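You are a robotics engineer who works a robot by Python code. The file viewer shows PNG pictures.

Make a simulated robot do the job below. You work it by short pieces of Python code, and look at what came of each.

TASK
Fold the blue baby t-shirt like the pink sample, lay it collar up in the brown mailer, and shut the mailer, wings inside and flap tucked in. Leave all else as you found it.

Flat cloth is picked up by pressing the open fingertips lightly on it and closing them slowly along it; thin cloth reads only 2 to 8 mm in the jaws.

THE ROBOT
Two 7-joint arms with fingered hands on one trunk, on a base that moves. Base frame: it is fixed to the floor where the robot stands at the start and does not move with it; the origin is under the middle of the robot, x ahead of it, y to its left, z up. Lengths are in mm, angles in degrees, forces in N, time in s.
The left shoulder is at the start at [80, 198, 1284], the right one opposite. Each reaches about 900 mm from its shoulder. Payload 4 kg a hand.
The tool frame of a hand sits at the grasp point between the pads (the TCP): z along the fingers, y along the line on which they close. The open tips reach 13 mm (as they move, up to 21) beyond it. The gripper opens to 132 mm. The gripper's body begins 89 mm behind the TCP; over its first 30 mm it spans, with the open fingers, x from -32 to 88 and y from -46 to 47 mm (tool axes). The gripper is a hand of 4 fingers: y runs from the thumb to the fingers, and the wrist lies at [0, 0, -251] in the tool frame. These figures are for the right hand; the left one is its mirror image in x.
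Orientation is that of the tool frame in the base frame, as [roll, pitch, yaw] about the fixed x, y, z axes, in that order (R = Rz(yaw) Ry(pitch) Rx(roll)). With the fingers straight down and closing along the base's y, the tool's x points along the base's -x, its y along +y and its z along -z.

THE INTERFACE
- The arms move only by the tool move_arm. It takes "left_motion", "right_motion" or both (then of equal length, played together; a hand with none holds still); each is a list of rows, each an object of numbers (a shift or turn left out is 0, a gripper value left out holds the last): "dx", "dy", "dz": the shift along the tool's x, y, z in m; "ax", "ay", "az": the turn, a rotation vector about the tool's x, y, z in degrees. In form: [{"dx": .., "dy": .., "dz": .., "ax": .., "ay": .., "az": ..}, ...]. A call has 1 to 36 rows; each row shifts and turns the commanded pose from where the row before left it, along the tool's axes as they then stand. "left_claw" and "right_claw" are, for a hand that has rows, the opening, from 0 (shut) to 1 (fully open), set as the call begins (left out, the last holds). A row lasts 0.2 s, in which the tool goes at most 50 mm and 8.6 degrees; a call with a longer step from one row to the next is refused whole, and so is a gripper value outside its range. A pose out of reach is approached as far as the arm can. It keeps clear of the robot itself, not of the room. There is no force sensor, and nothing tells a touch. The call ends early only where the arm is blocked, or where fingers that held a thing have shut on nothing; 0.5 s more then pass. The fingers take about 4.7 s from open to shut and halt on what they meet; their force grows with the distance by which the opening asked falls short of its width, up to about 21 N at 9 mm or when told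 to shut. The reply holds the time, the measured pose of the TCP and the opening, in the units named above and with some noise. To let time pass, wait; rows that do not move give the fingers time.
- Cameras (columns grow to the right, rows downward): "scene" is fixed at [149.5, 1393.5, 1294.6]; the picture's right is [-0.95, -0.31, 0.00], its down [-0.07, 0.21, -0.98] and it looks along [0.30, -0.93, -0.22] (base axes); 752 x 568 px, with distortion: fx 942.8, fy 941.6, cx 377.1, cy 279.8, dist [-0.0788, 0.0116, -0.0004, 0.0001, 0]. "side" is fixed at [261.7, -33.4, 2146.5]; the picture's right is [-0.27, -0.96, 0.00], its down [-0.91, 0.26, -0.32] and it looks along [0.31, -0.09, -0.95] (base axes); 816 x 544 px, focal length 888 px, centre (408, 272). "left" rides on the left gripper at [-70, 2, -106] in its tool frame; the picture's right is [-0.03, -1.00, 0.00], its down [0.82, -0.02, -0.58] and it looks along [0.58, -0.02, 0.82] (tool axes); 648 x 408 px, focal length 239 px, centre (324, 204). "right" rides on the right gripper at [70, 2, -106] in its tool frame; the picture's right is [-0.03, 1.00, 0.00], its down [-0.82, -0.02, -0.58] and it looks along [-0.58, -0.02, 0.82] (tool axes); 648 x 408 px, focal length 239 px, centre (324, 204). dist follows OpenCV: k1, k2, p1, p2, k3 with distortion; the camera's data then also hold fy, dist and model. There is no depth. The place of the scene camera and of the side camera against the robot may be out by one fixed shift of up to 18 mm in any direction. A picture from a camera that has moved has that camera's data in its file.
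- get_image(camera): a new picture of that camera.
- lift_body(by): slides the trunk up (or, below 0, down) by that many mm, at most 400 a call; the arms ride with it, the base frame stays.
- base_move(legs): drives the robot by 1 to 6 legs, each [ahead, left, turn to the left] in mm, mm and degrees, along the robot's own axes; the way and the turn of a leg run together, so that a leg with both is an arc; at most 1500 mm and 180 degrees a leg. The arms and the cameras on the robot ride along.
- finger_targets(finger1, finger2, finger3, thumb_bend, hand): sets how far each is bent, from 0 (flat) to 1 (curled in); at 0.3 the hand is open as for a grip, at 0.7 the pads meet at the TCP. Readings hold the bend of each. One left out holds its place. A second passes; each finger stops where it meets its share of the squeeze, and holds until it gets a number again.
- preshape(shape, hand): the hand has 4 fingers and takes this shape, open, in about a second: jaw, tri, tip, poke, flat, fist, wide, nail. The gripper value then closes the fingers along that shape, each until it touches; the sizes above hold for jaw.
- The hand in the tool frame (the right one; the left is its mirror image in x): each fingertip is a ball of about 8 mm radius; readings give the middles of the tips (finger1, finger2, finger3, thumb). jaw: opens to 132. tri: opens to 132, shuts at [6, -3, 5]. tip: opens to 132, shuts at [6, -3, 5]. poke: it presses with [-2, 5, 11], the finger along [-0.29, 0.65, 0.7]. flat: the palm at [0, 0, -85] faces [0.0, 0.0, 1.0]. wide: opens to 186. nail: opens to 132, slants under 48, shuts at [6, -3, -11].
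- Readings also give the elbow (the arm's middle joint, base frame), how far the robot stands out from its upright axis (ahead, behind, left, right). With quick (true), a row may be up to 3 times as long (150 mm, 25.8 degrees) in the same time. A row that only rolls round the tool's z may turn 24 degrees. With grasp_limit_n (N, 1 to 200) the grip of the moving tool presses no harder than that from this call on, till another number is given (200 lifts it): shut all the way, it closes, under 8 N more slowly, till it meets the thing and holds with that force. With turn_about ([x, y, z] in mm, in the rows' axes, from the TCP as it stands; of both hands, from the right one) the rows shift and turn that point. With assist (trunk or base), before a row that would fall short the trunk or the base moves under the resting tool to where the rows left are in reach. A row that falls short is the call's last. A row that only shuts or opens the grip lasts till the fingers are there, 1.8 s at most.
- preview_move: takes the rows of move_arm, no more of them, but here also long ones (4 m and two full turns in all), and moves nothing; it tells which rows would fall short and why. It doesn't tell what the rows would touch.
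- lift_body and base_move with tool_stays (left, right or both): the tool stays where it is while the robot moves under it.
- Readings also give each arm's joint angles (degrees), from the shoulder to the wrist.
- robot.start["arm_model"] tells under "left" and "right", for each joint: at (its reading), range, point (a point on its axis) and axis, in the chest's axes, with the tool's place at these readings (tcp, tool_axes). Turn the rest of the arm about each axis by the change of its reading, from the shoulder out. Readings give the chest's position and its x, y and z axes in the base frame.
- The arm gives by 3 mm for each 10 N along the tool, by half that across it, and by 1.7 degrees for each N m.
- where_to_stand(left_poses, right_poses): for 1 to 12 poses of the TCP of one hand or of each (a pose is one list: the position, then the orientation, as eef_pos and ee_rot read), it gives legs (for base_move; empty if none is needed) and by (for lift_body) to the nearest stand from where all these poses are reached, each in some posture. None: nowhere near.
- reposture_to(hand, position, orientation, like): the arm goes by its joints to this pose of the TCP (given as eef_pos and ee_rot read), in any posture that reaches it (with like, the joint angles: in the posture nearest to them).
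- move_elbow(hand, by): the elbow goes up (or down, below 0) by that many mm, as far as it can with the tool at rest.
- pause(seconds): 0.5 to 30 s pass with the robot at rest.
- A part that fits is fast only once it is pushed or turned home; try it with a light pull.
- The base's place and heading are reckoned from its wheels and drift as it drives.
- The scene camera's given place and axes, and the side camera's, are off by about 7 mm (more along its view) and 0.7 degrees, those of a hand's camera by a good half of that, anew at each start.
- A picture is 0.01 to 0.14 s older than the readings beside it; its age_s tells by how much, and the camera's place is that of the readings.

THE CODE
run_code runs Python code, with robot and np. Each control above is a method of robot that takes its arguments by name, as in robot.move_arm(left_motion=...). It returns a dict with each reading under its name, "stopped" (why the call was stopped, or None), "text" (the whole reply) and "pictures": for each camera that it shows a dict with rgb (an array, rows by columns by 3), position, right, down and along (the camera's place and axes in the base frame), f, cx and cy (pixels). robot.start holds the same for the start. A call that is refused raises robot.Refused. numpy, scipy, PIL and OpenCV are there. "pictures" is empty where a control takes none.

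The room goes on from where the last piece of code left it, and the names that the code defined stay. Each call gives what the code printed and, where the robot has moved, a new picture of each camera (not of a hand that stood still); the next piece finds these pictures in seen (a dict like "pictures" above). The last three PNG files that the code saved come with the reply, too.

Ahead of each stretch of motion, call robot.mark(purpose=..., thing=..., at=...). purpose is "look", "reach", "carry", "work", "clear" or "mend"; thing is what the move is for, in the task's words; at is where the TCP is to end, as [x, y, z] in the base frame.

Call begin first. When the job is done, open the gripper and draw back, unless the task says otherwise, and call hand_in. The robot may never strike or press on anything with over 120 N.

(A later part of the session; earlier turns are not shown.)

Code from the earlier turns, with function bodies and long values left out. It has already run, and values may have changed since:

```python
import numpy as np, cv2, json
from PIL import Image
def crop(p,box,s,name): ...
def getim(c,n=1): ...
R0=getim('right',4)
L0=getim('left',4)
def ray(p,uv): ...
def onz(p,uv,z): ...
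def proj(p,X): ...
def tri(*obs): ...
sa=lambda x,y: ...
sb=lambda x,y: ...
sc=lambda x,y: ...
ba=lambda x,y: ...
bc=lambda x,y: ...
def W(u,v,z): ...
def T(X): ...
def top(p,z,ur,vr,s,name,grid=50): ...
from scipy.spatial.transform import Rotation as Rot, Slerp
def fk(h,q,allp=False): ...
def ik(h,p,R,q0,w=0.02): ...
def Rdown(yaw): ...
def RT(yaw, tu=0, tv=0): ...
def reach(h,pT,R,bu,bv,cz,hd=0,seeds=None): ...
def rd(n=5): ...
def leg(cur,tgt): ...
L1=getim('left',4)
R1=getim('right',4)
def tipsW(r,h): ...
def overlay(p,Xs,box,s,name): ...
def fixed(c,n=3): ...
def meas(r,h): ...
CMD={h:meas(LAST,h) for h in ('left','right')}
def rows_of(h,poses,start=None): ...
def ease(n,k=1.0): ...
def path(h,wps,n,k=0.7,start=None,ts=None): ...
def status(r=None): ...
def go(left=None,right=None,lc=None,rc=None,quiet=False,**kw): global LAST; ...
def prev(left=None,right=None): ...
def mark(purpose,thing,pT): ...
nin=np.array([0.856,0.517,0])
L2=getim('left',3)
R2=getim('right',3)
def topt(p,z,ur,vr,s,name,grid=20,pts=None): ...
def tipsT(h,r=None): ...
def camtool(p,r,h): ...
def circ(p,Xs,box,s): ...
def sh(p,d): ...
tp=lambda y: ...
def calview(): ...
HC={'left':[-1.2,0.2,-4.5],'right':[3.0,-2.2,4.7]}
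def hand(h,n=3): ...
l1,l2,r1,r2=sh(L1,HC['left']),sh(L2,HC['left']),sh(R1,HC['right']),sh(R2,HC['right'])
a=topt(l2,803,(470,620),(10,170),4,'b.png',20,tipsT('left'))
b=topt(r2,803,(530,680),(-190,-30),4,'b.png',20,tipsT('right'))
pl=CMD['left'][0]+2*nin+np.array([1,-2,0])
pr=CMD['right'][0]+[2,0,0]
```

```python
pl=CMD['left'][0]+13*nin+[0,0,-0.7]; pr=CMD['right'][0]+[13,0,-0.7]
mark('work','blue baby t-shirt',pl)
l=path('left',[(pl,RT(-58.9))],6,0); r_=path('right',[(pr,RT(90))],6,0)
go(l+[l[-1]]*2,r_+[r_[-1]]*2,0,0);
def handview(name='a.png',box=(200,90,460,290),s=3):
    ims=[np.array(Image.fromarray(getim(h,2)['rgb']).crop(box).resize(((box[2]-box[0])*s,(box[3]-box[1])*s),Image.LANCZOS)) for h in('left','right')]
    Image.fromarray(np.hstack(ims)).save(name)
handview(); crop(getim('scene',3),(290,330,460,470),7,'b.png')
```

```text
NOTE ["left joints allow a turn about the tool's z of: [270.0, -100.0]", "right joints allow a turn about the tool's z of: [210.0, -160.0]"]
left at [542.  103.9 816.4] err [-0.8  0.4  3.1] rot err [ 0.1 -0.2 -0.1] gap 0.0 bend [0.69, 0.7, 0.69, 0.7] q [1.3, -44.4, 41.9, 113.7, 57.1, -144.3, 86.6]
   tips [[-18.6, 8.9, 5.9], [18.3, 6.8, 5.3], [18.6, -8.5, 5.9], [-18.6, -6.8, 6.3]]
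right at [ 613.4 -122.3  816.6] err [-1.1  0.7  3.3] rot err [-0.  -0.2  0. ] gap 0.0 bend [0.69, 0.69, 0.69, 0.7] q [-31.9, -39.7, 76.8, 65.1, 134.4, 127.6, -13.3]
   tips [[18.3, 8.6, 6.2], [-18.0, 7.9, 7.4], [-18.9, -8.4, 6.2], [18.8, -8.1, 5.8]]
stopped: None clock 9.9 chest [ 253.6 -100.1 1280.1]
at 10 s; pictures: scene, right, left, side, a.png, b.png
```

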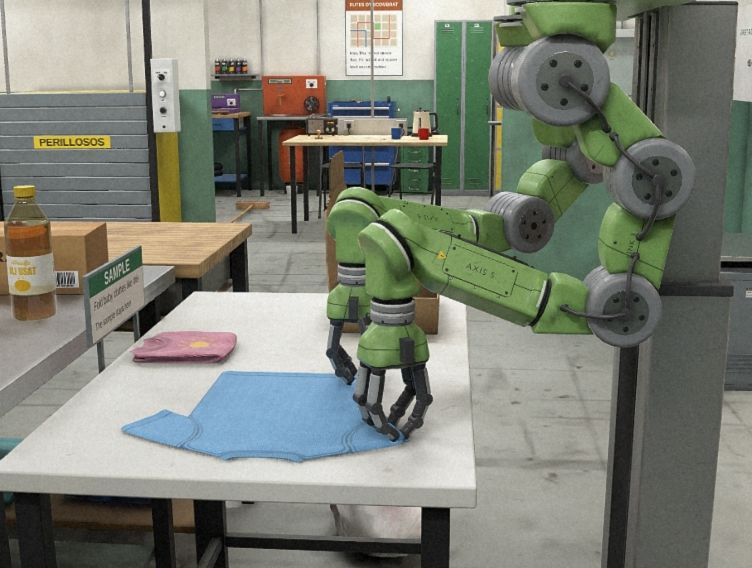

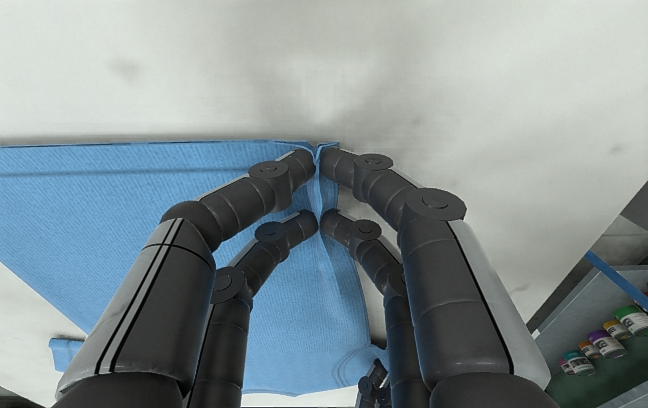

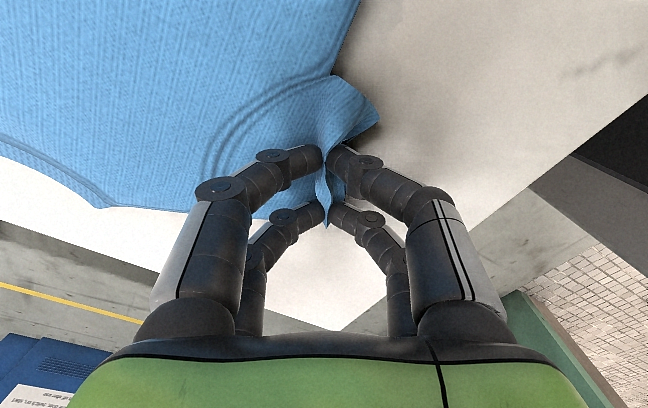

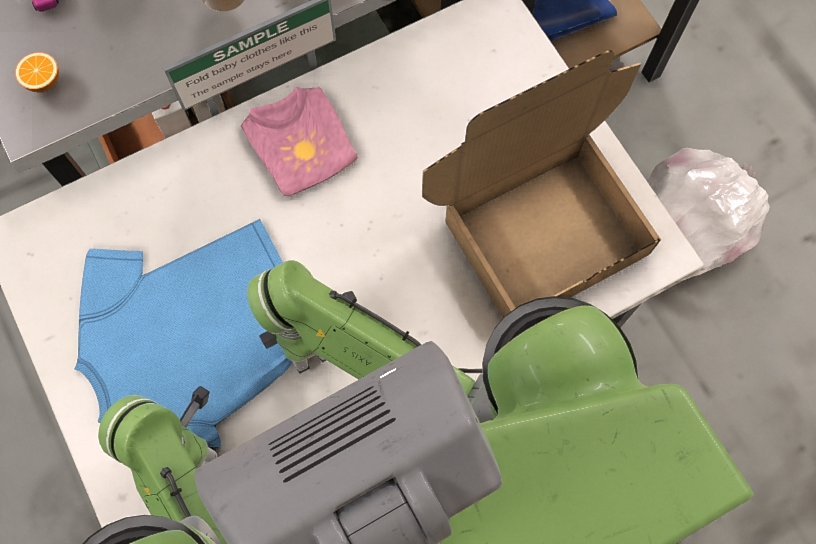

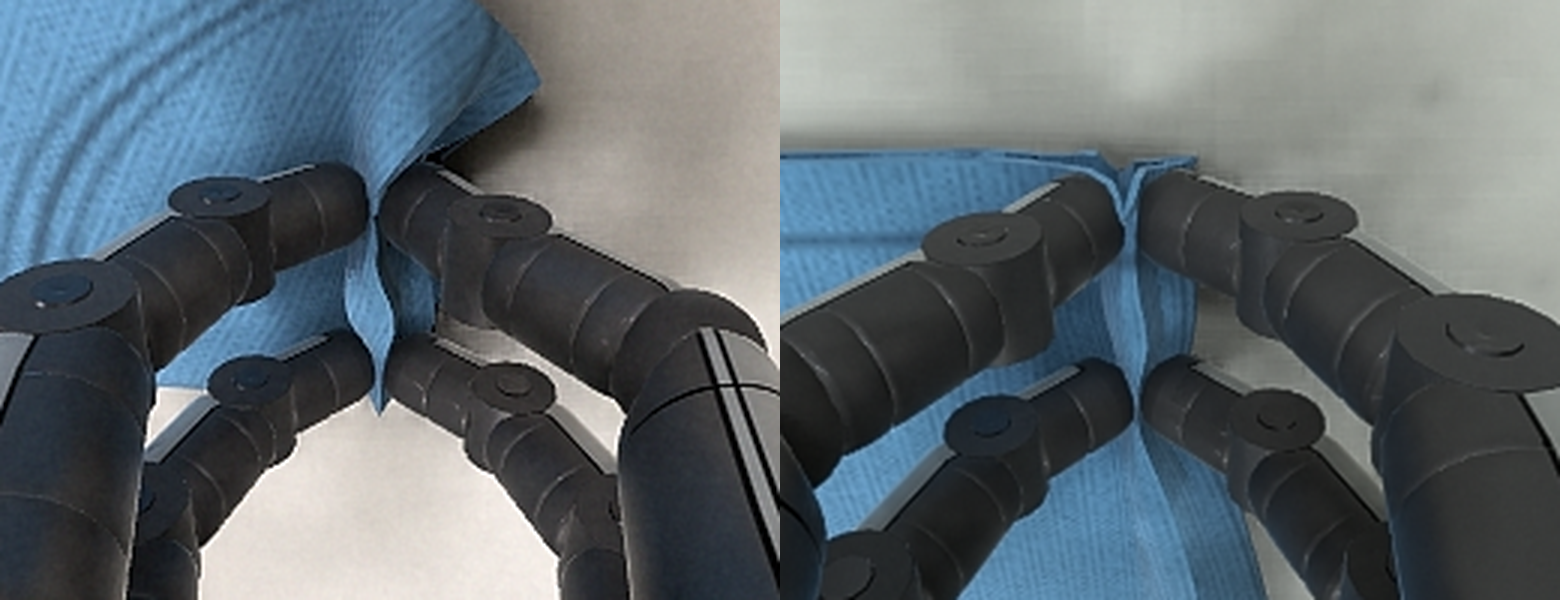

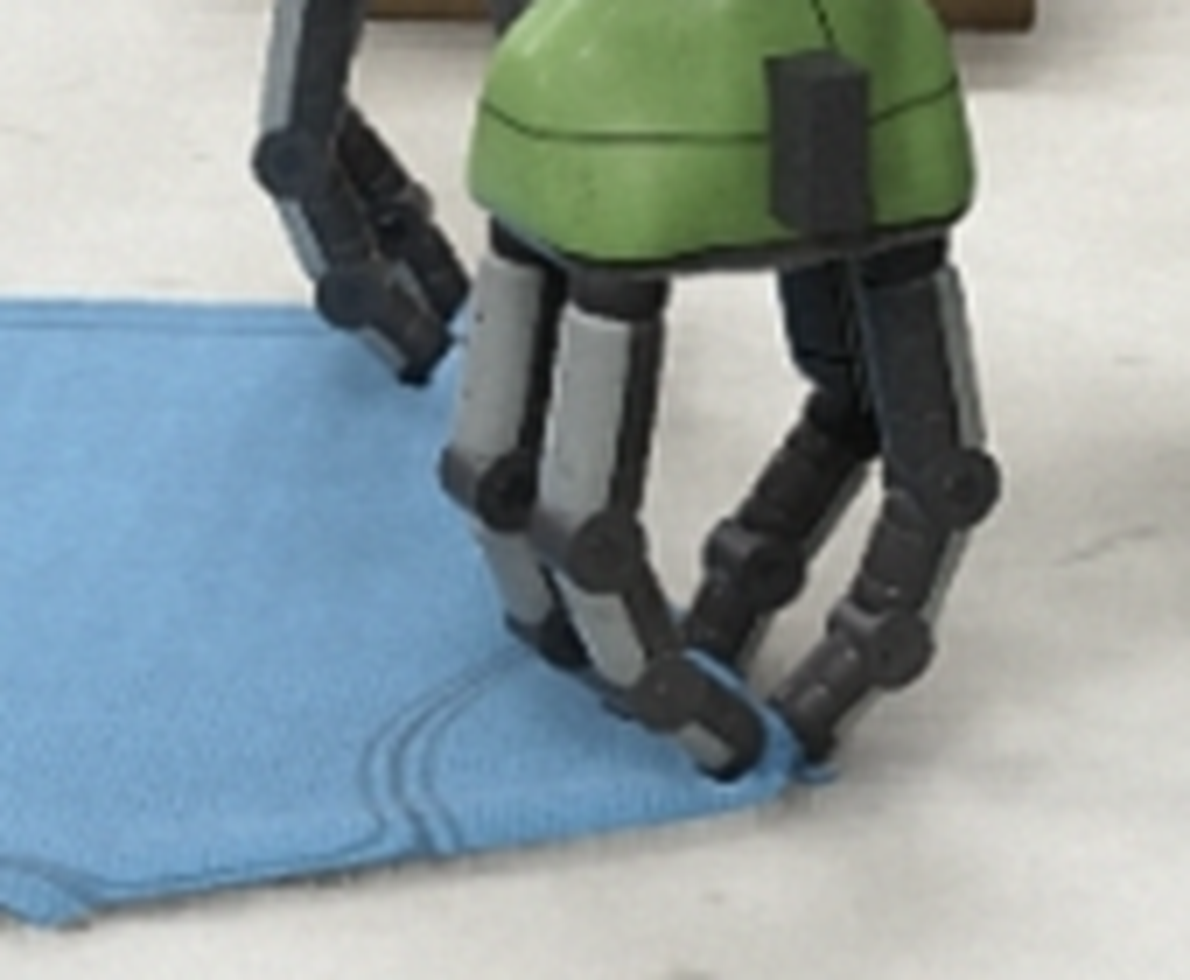

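```python
def arc(h,p1,yaw0,yaw1,H,n,k=0.6,pw=1.0):
    p0=CMD[h][0]; p1=np.array(p1,float); out=[]
    for t in ease(n,k):
        s=(1-np.cos(np.pi*t))/2*0.6+0.4*t
        p=p0+(p1-p0)*s; p[2]+=H*np.sin(np.pi*t)**pw if t<1 else 0
        out.append((p,RT(yaw0+(yaw1-yaw0)*s)))
    return out
pl=np.array([729,98,826.]); pr=np.array([664,-125,824.])
l=arc('left',pl,-58.9,-121.1,68,18); r_=arc('right',pr,90,90,22,18)
print(max(abs(x['az']) for x in rows_of('left',l)))
mark('work','blue baby t-shirt',pl)
go(l,r_);
handview(box=(120,40,540,340),s=2); crop(getim('scene',3),(110,320,460,480),4,'b.png')
```

```text
5.977602333311416
NOTE ["left joints allow a turn about the tool's z of: [210.0, -160.0]", "right joints allow a turn about the tool's z of: [210.0, -160.0]"]
left at [727.   98.3 827.2] err [-2.   0.3  1.2] rot err [-0.  -0.4 -0.1] gap 0.0 bend [0.69, 0.7, 0.69, 0.7] q [-0.2, -4.4, 32.1, 86.4, 62.1, -150.3, 30.8]
   tips [[-18.6, 8.9, 5.9], [18.3, 6.8, 5.3], [18.1, -8.7, 5.4], [-19.7, -6.3, 5.9]]
right at [ 663.5 -124.4  825.2] err [-0.5  0.6  1.2] rot err [-0.1  0.  -0.1] gap 0.0 bend [0.7, 0.7, 0.69, 0.7] q [-27.6, -28.3, 73.1, 58.0, 133.7, 128.8, -18.3]
   tips [[18.3, 8.6, 6.2], [-18.6, 7.0, 6.3], [-17.8, -8.2, 6.0], [18.6, -7.5, 6.6]]
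stopped: None clock 15.2 chest [ 255.8  -99.6 1286.5]
at 15 s; pictures: scene, right, left, side, a.png, b.png
```

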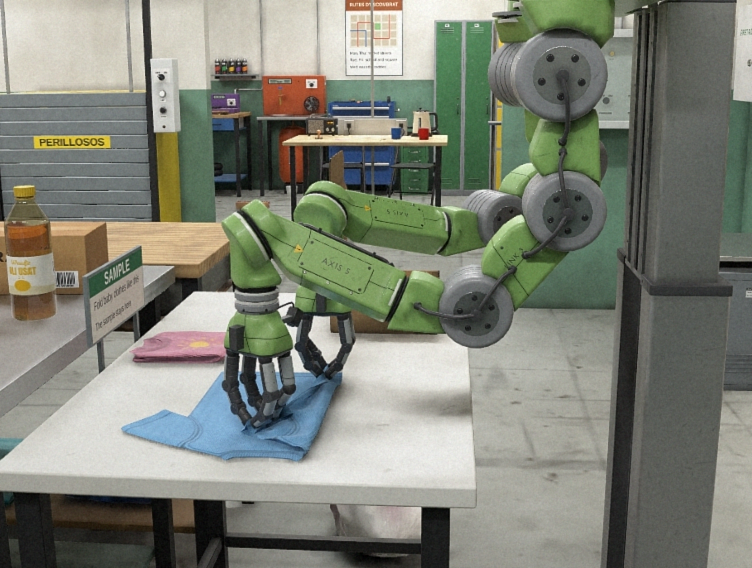

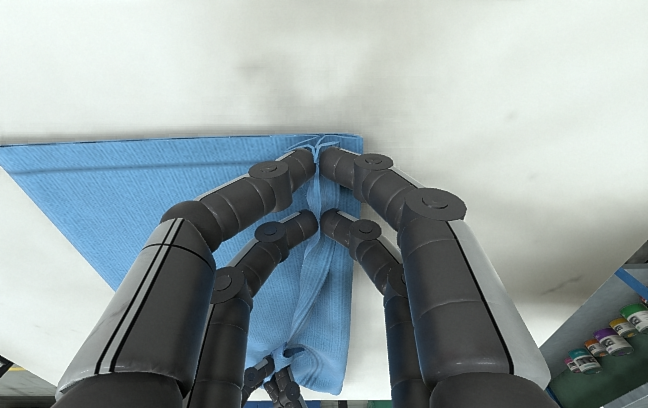

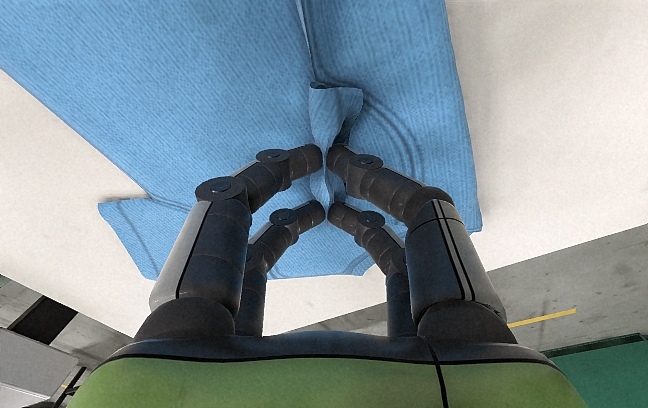

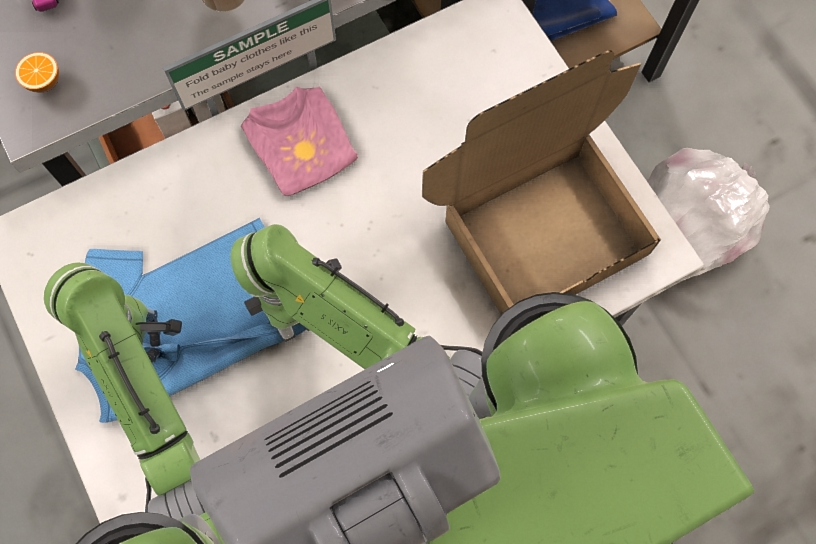

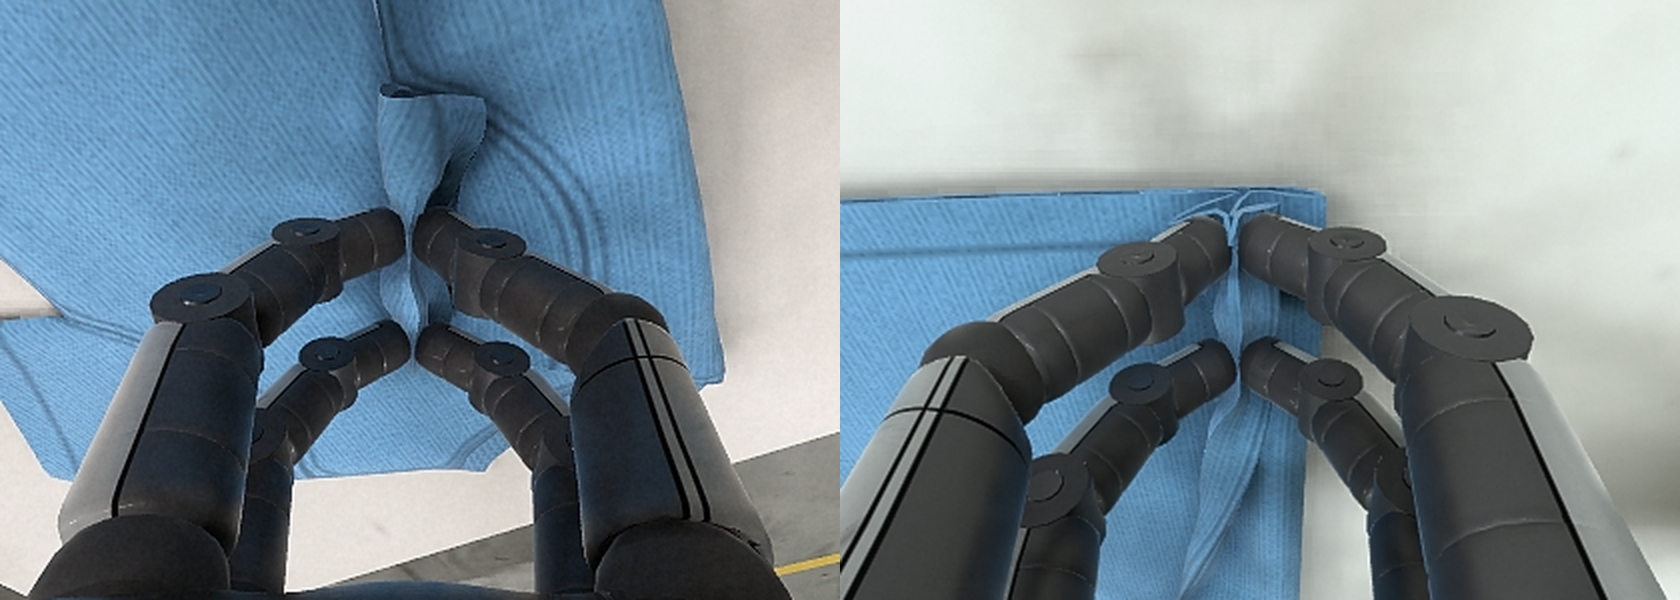

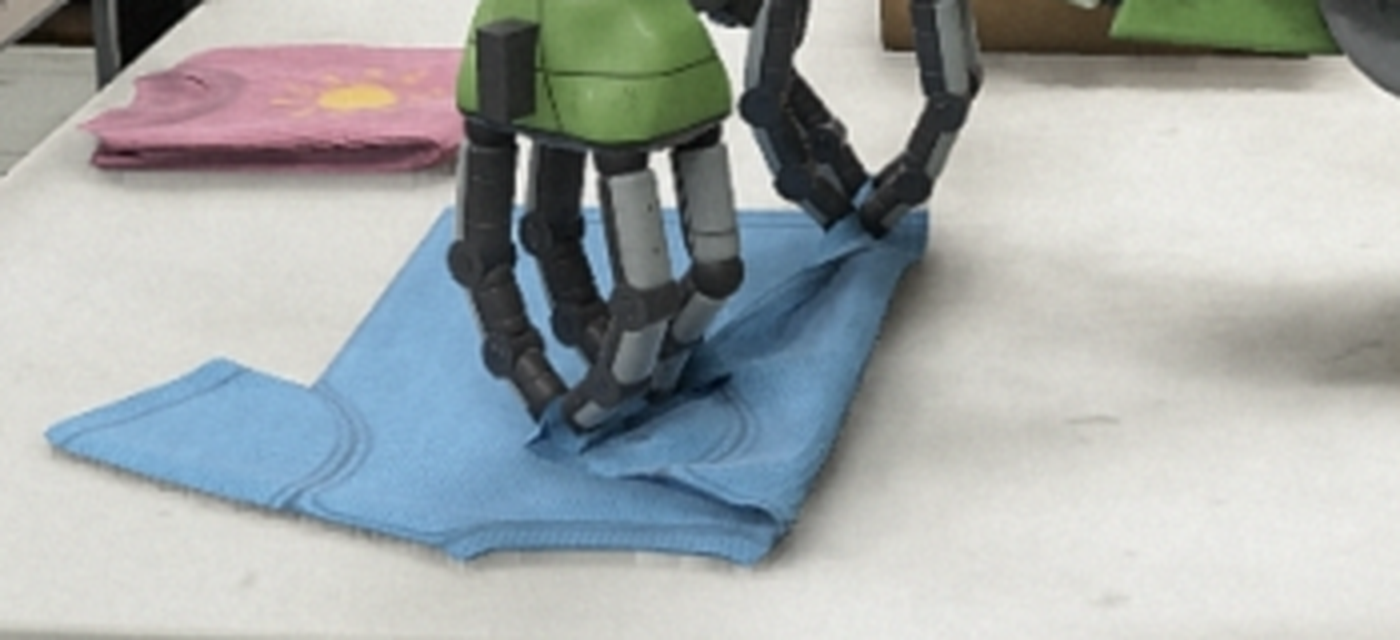

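```python
def tops(z=805,ur=(560,960),vr=(-200,250),s=2,name='a.png',cams=('side','left','right')):
    ims=[top(fixed(c,2) if c in('side','scene') else hand(c,2),z,ur,vr,s,name,50) for c in cams]
    Image.fromarray(np.hstack(ims) if len(ims)<3 else np.vstack([np.hstack(ims[:2]),np.hstack([ims[2],ims[3] if len(ims)>3 else ims[2]*0])])).save(name)
tops(ur=(590,940),s=1.8,cams=('side','left','right','scene'))
```

```text
at 15 s; pictures: a.png
```

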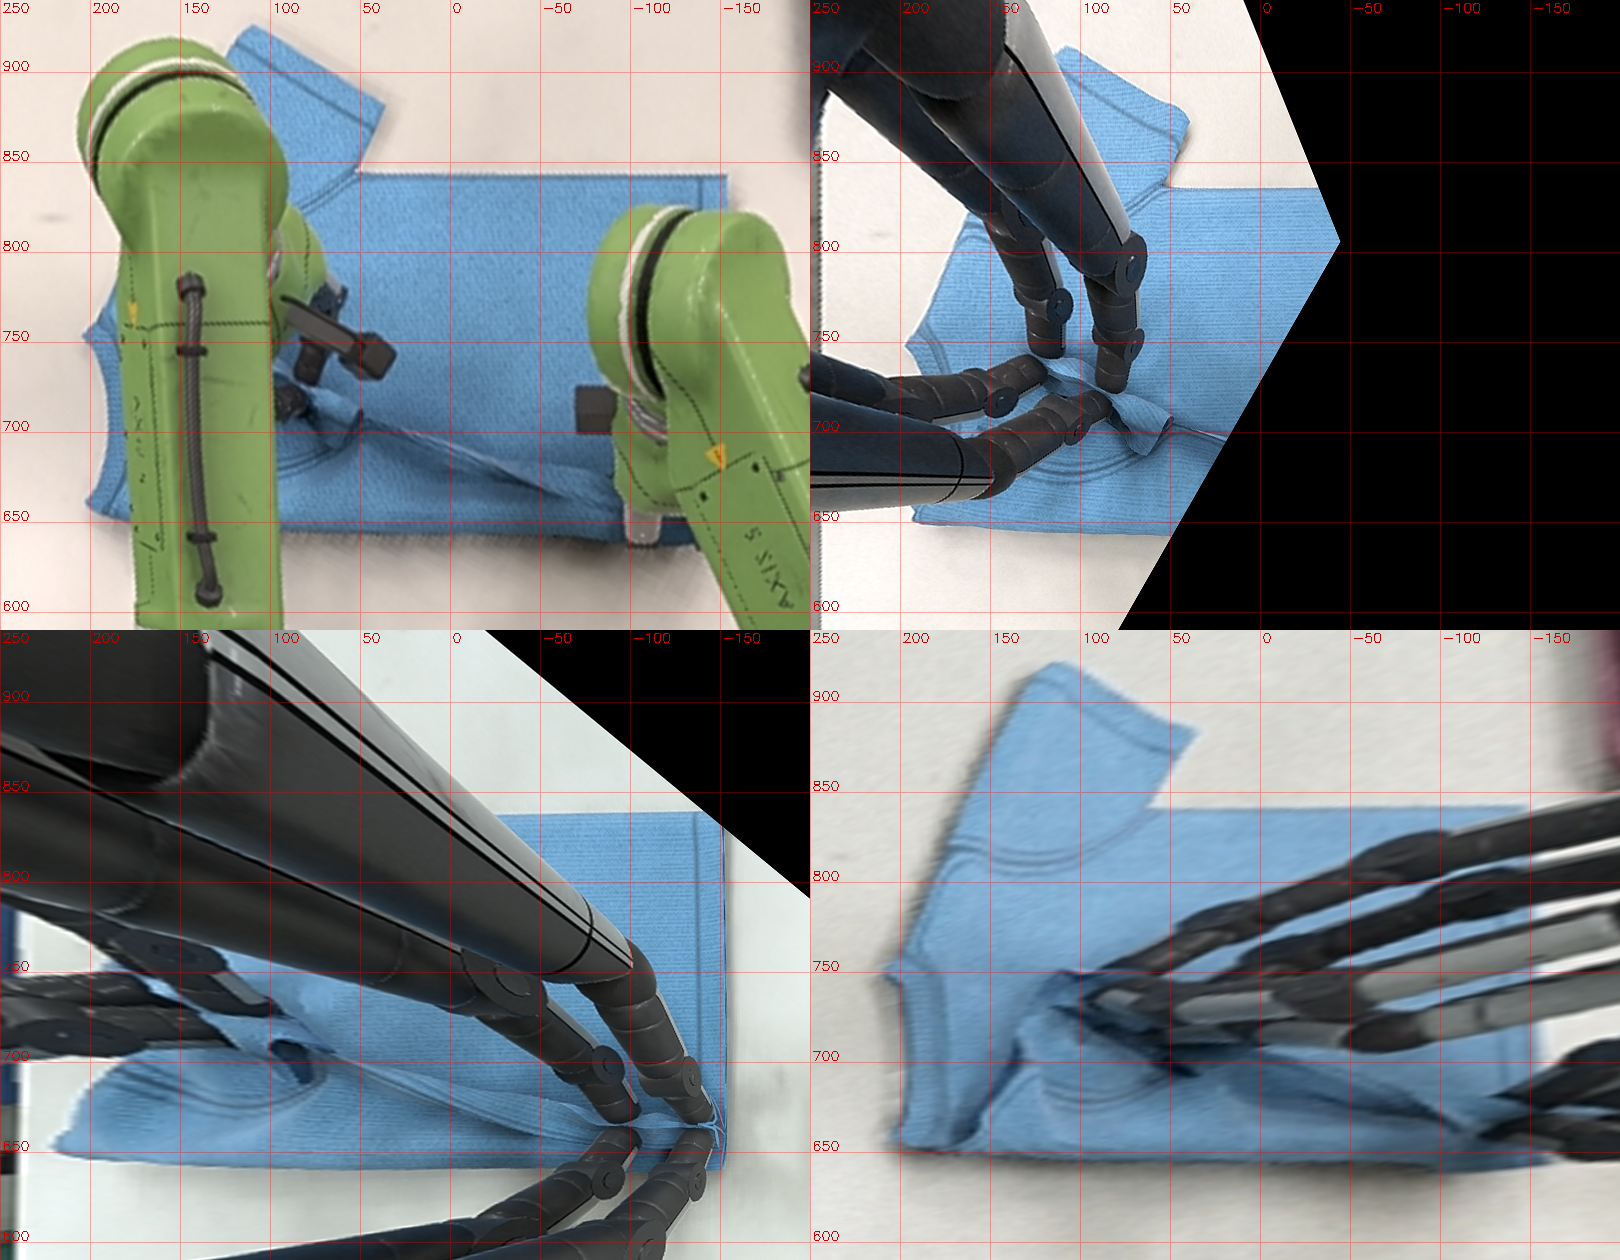

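```python
pl=np.array([713,102,824.]); pr=np.array([658,-125,823.])
mark('work','blue baby t-shirt',pl)
go(path('left',[(pl,RT(-121.1))],3,1),path('right',[(pr,RT(90))],3,1),quiet=True)
nout=np.array([0.93,-0.37,0])
pl2=pl+58*nout; pr2=pr+[52,0,0]
mark('clear','blue baby t-shirt',pl2)
l=[CMD['left']]+path('left',[(pl2,RT(-121.1))],10,0.3); r_=[CMD['right']]+path('right',[(pr2,RT(90))],10,0.3)
go(l,r_,32/132,32/132);
tops(ur=(590,940),s=1.8,cams=('side','left','right','scene')); crop(getim('scene',3),(110,320,460,480),4,'b.png')
```

```text
NOTE ["left joints allow a turn about the tool's z of: [210.0, -160.0]", "right joints allow a turn about the tool's z of: [210.0, -160.0]"]
NOTE ["left joints allow a turn about the tool's z of: [210.0, -150.0]", "right joints allow a turn about the tool's z of: [210.0, -160.0]"]
left at [764.9  81.2 825.2] err [-2.   0.7  1.2] rot err [-0.  -0.2 -0.1] gap 31.4 bend [0.61, 0.61, 0.61, 0.6] q [-2.5, 3.7, 29.2, 79.0, 58.1, -145.4, 29.1]
   tips [[-18.0, 23.5, 5.1], [17.4, 23.4, 5.6], [17.2, -23.0, 5.1], [-18.9, -23.3, 4.5]]
right at [ 708.3 -125.   824.4] err [-1.7 -0.   1.4] rot err [-0.1  0.  -0.1] gap 32.7 bend [0.6, 0.6, 0.61, 0.6] q [-24.6, -17.4, 68.7, 50.6, 134.6, 127.3, -20.3]
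   tips [[17.9, 24.3, 5.2], [-17.6, 24.6, 4.9], [-17.9, -23.5, 5.2], [18.0, -24.6, 5.4]]
stopped: None clock 20.3 chest [ 256.7  -99.6 1286.5]
at 20 s; pictures: scene, right, left, side, a.png, b.png
```

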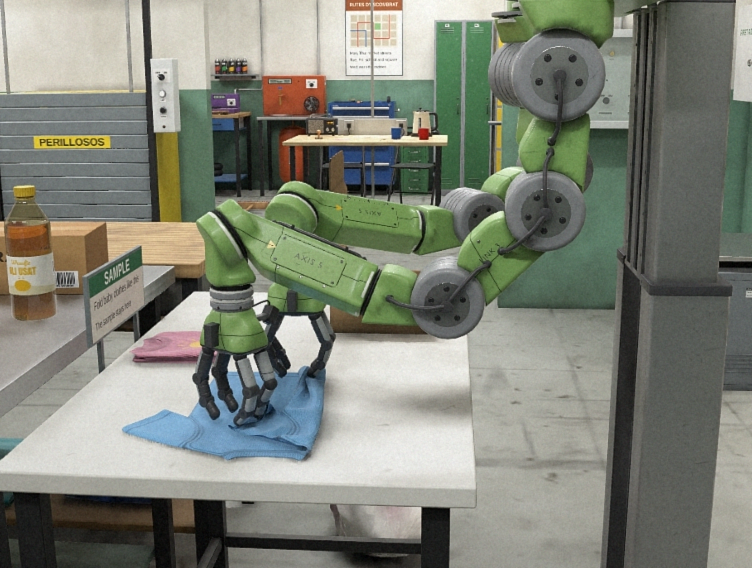

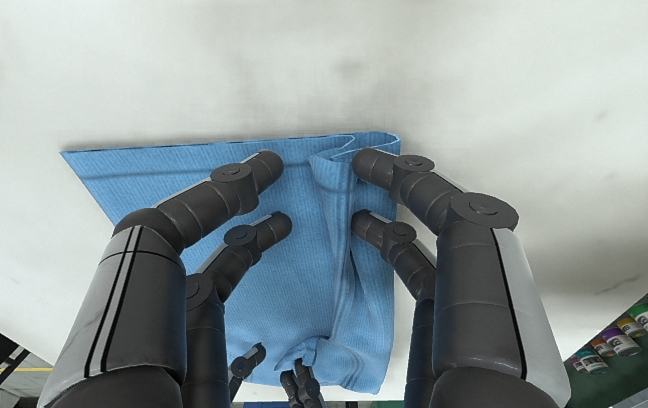

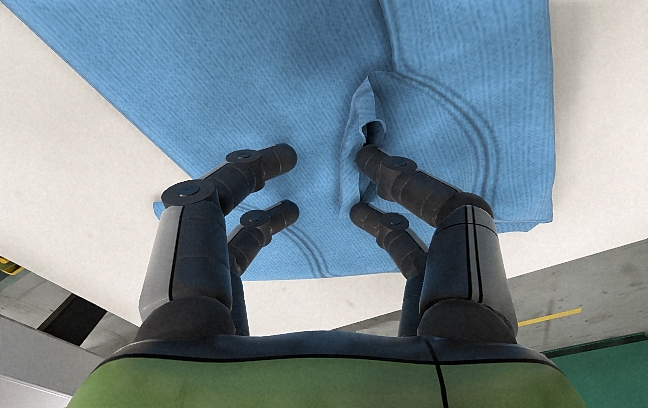

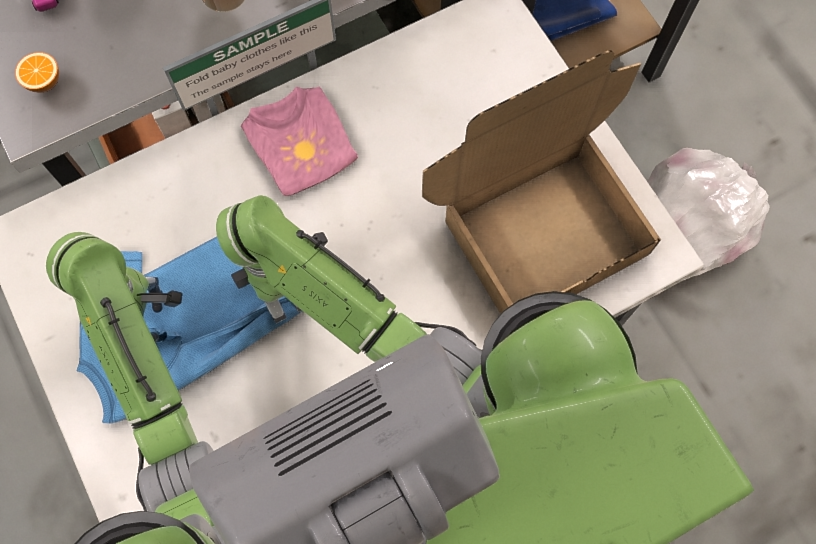

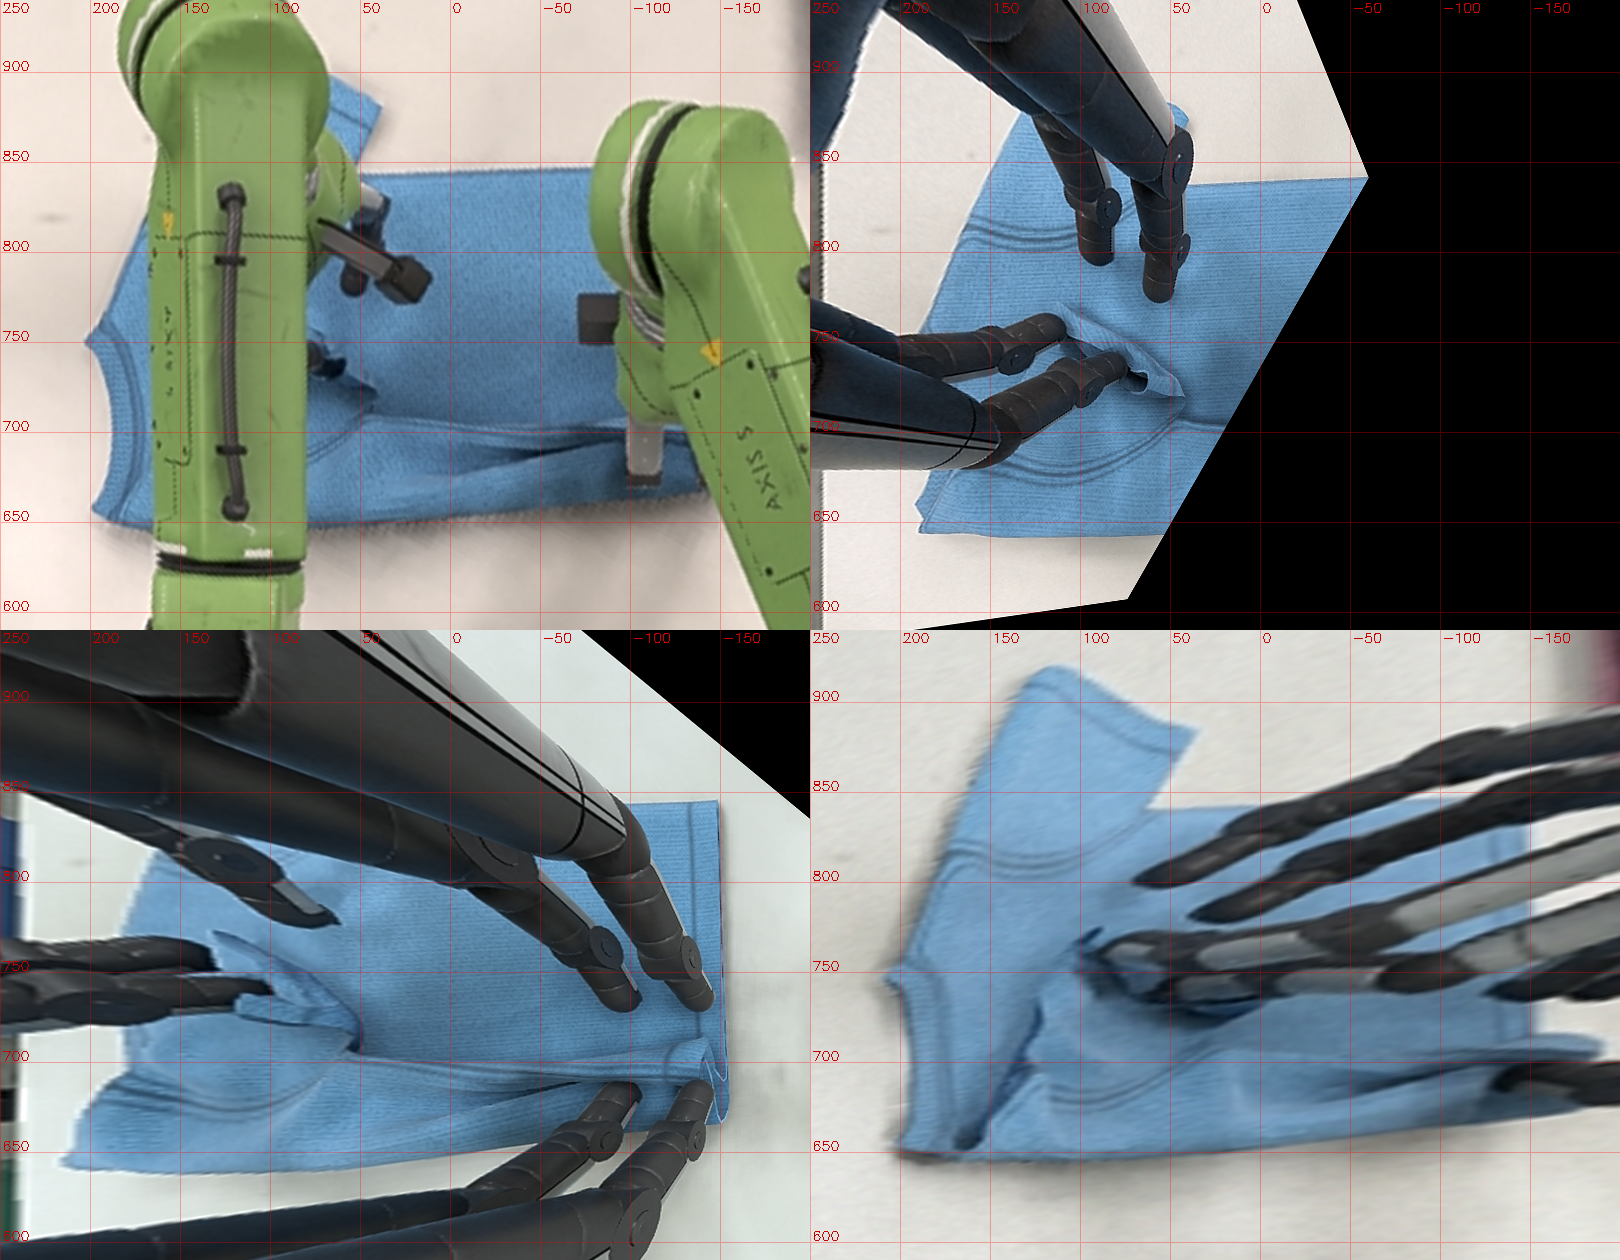

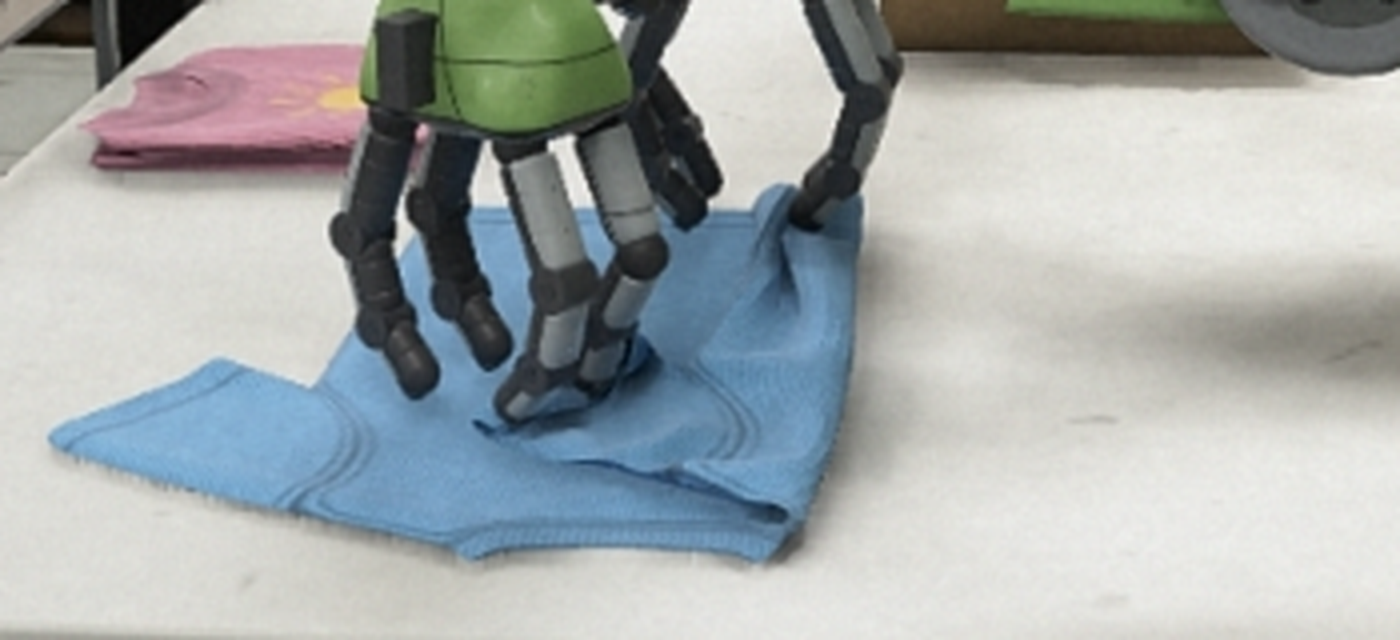

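```python
crop(getim('right',3),(270,110,430,270),7,'a.png'); crop(getim('left',3),(290,50,470,250),6,'b.png')
```

```text
at 20 s; pictures: a.png, b.png
```

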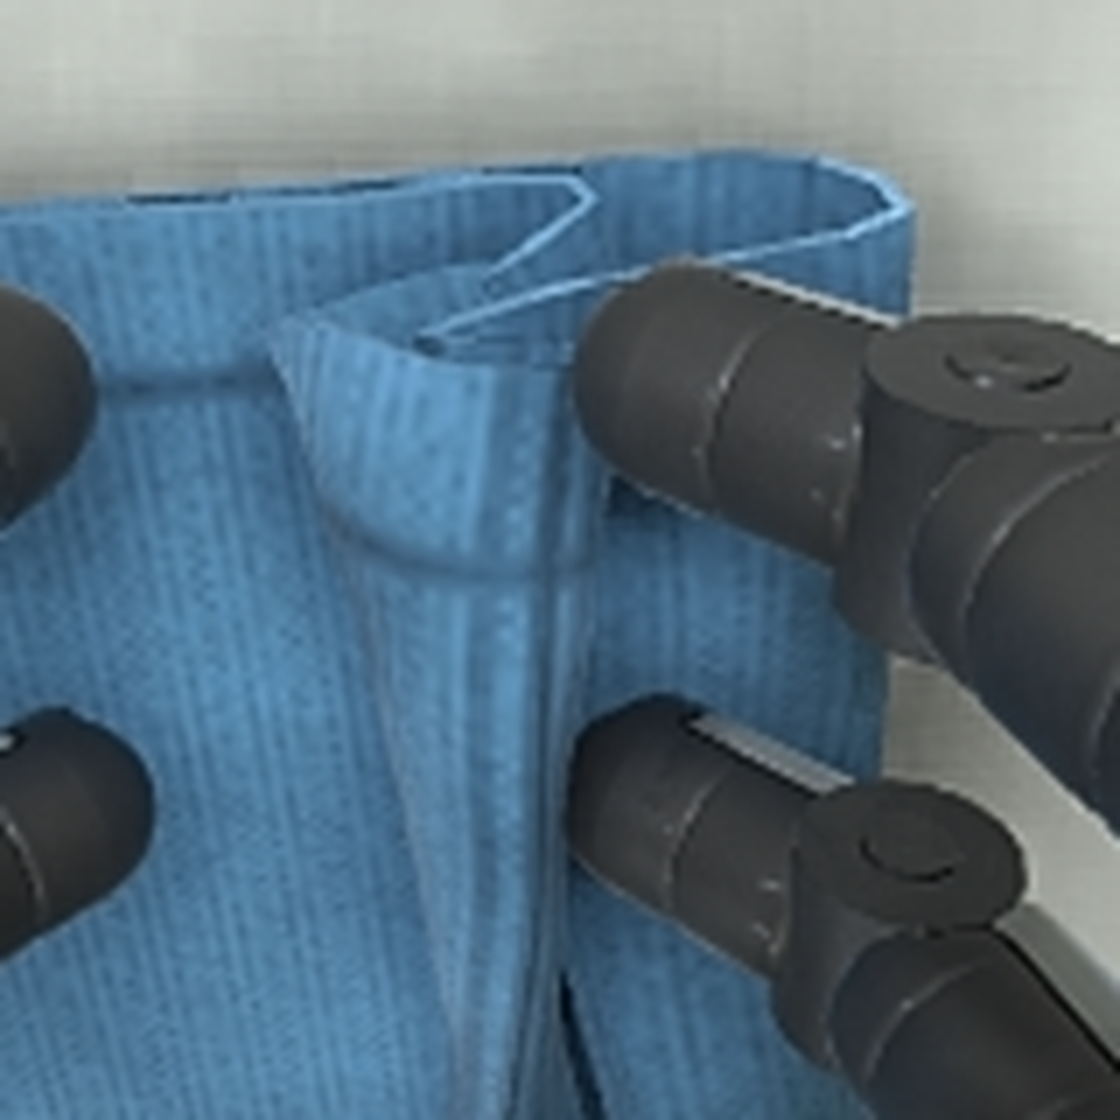

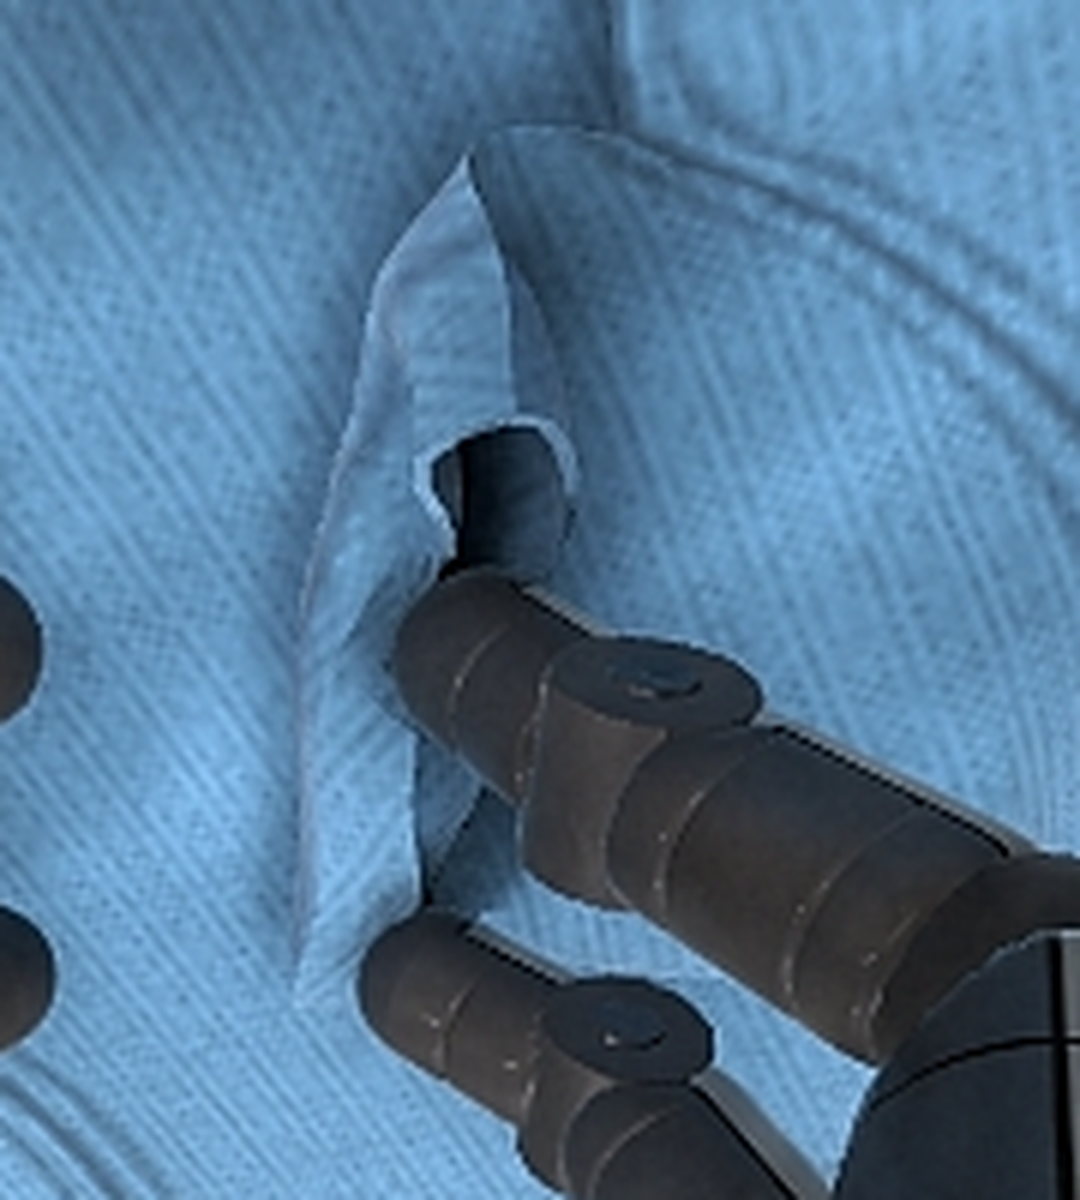

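```python
pl=CMD['left'][0]; pr=CMD['right'][0]
l=path('left',[(pl+[9,-3,12],RT(-121.1)),(pl+[25,-6,28],RT(-121.1)),(pl+[45,0,50],RT(-121.1))],7,0.7)
r_=path('right',[(pr+[2,0,12],RT(90)),(pr+[12,0,28],RT(90)),(pr+[35,0,50],RT(90))],7,0.7)
mark('clear','blue baby t-shirt',l[-1][0])
go(l,r_);
tops(ur=(590,940),s=1.8,cams=('side','left','right','scene')); crop(getim('scene',3),(110,320,460,480),4,'b.png')
```

```text
NOTE ["left joints allow a turn about the tool's z of: [210.0, -150.0]", "right joints allow a turn about the tool's z of: [220.0, -150.0]"]
left at [810.8  81.5 874.6] err [-1.2  0.9  0.6] rot err [-0.1 -0.2 -0.1] gap 31.4 bend [0.61, 0.61, 0.61, 0.6] q [-2.2, 12.0, 34.6, 68.0, 63.5, -151.9, 34.2]
   tips [[-18.0, 23.5, 5.1], [17.4, 23.4, 5.6], [17.2, -23.0, 5.1], [-18.9, -23.3, 4.5]]
right at [ 743.6 -124.4  874.3] err [-1.4  0.6  1.3] rot err [-0.1  0.  -0.1] gap 32.7 bend [0.6, 0.6, 0.61, 0.6] q [-22.8, -9.5, 72.5, 43.2, 129.8, 134.6, -27.0]
   tips [[17.9, 24.3, 5.2], [-17.6, 24.6, 4.9], [-17.9, -23.5, 5.2], [18.0, -24.6, 5.4]]
stopped: None clock 22.2 chest [ 257.2  -99.5 1286.5]
at 22 s; pictures: scene, right, left, side, a.png, b.png
```

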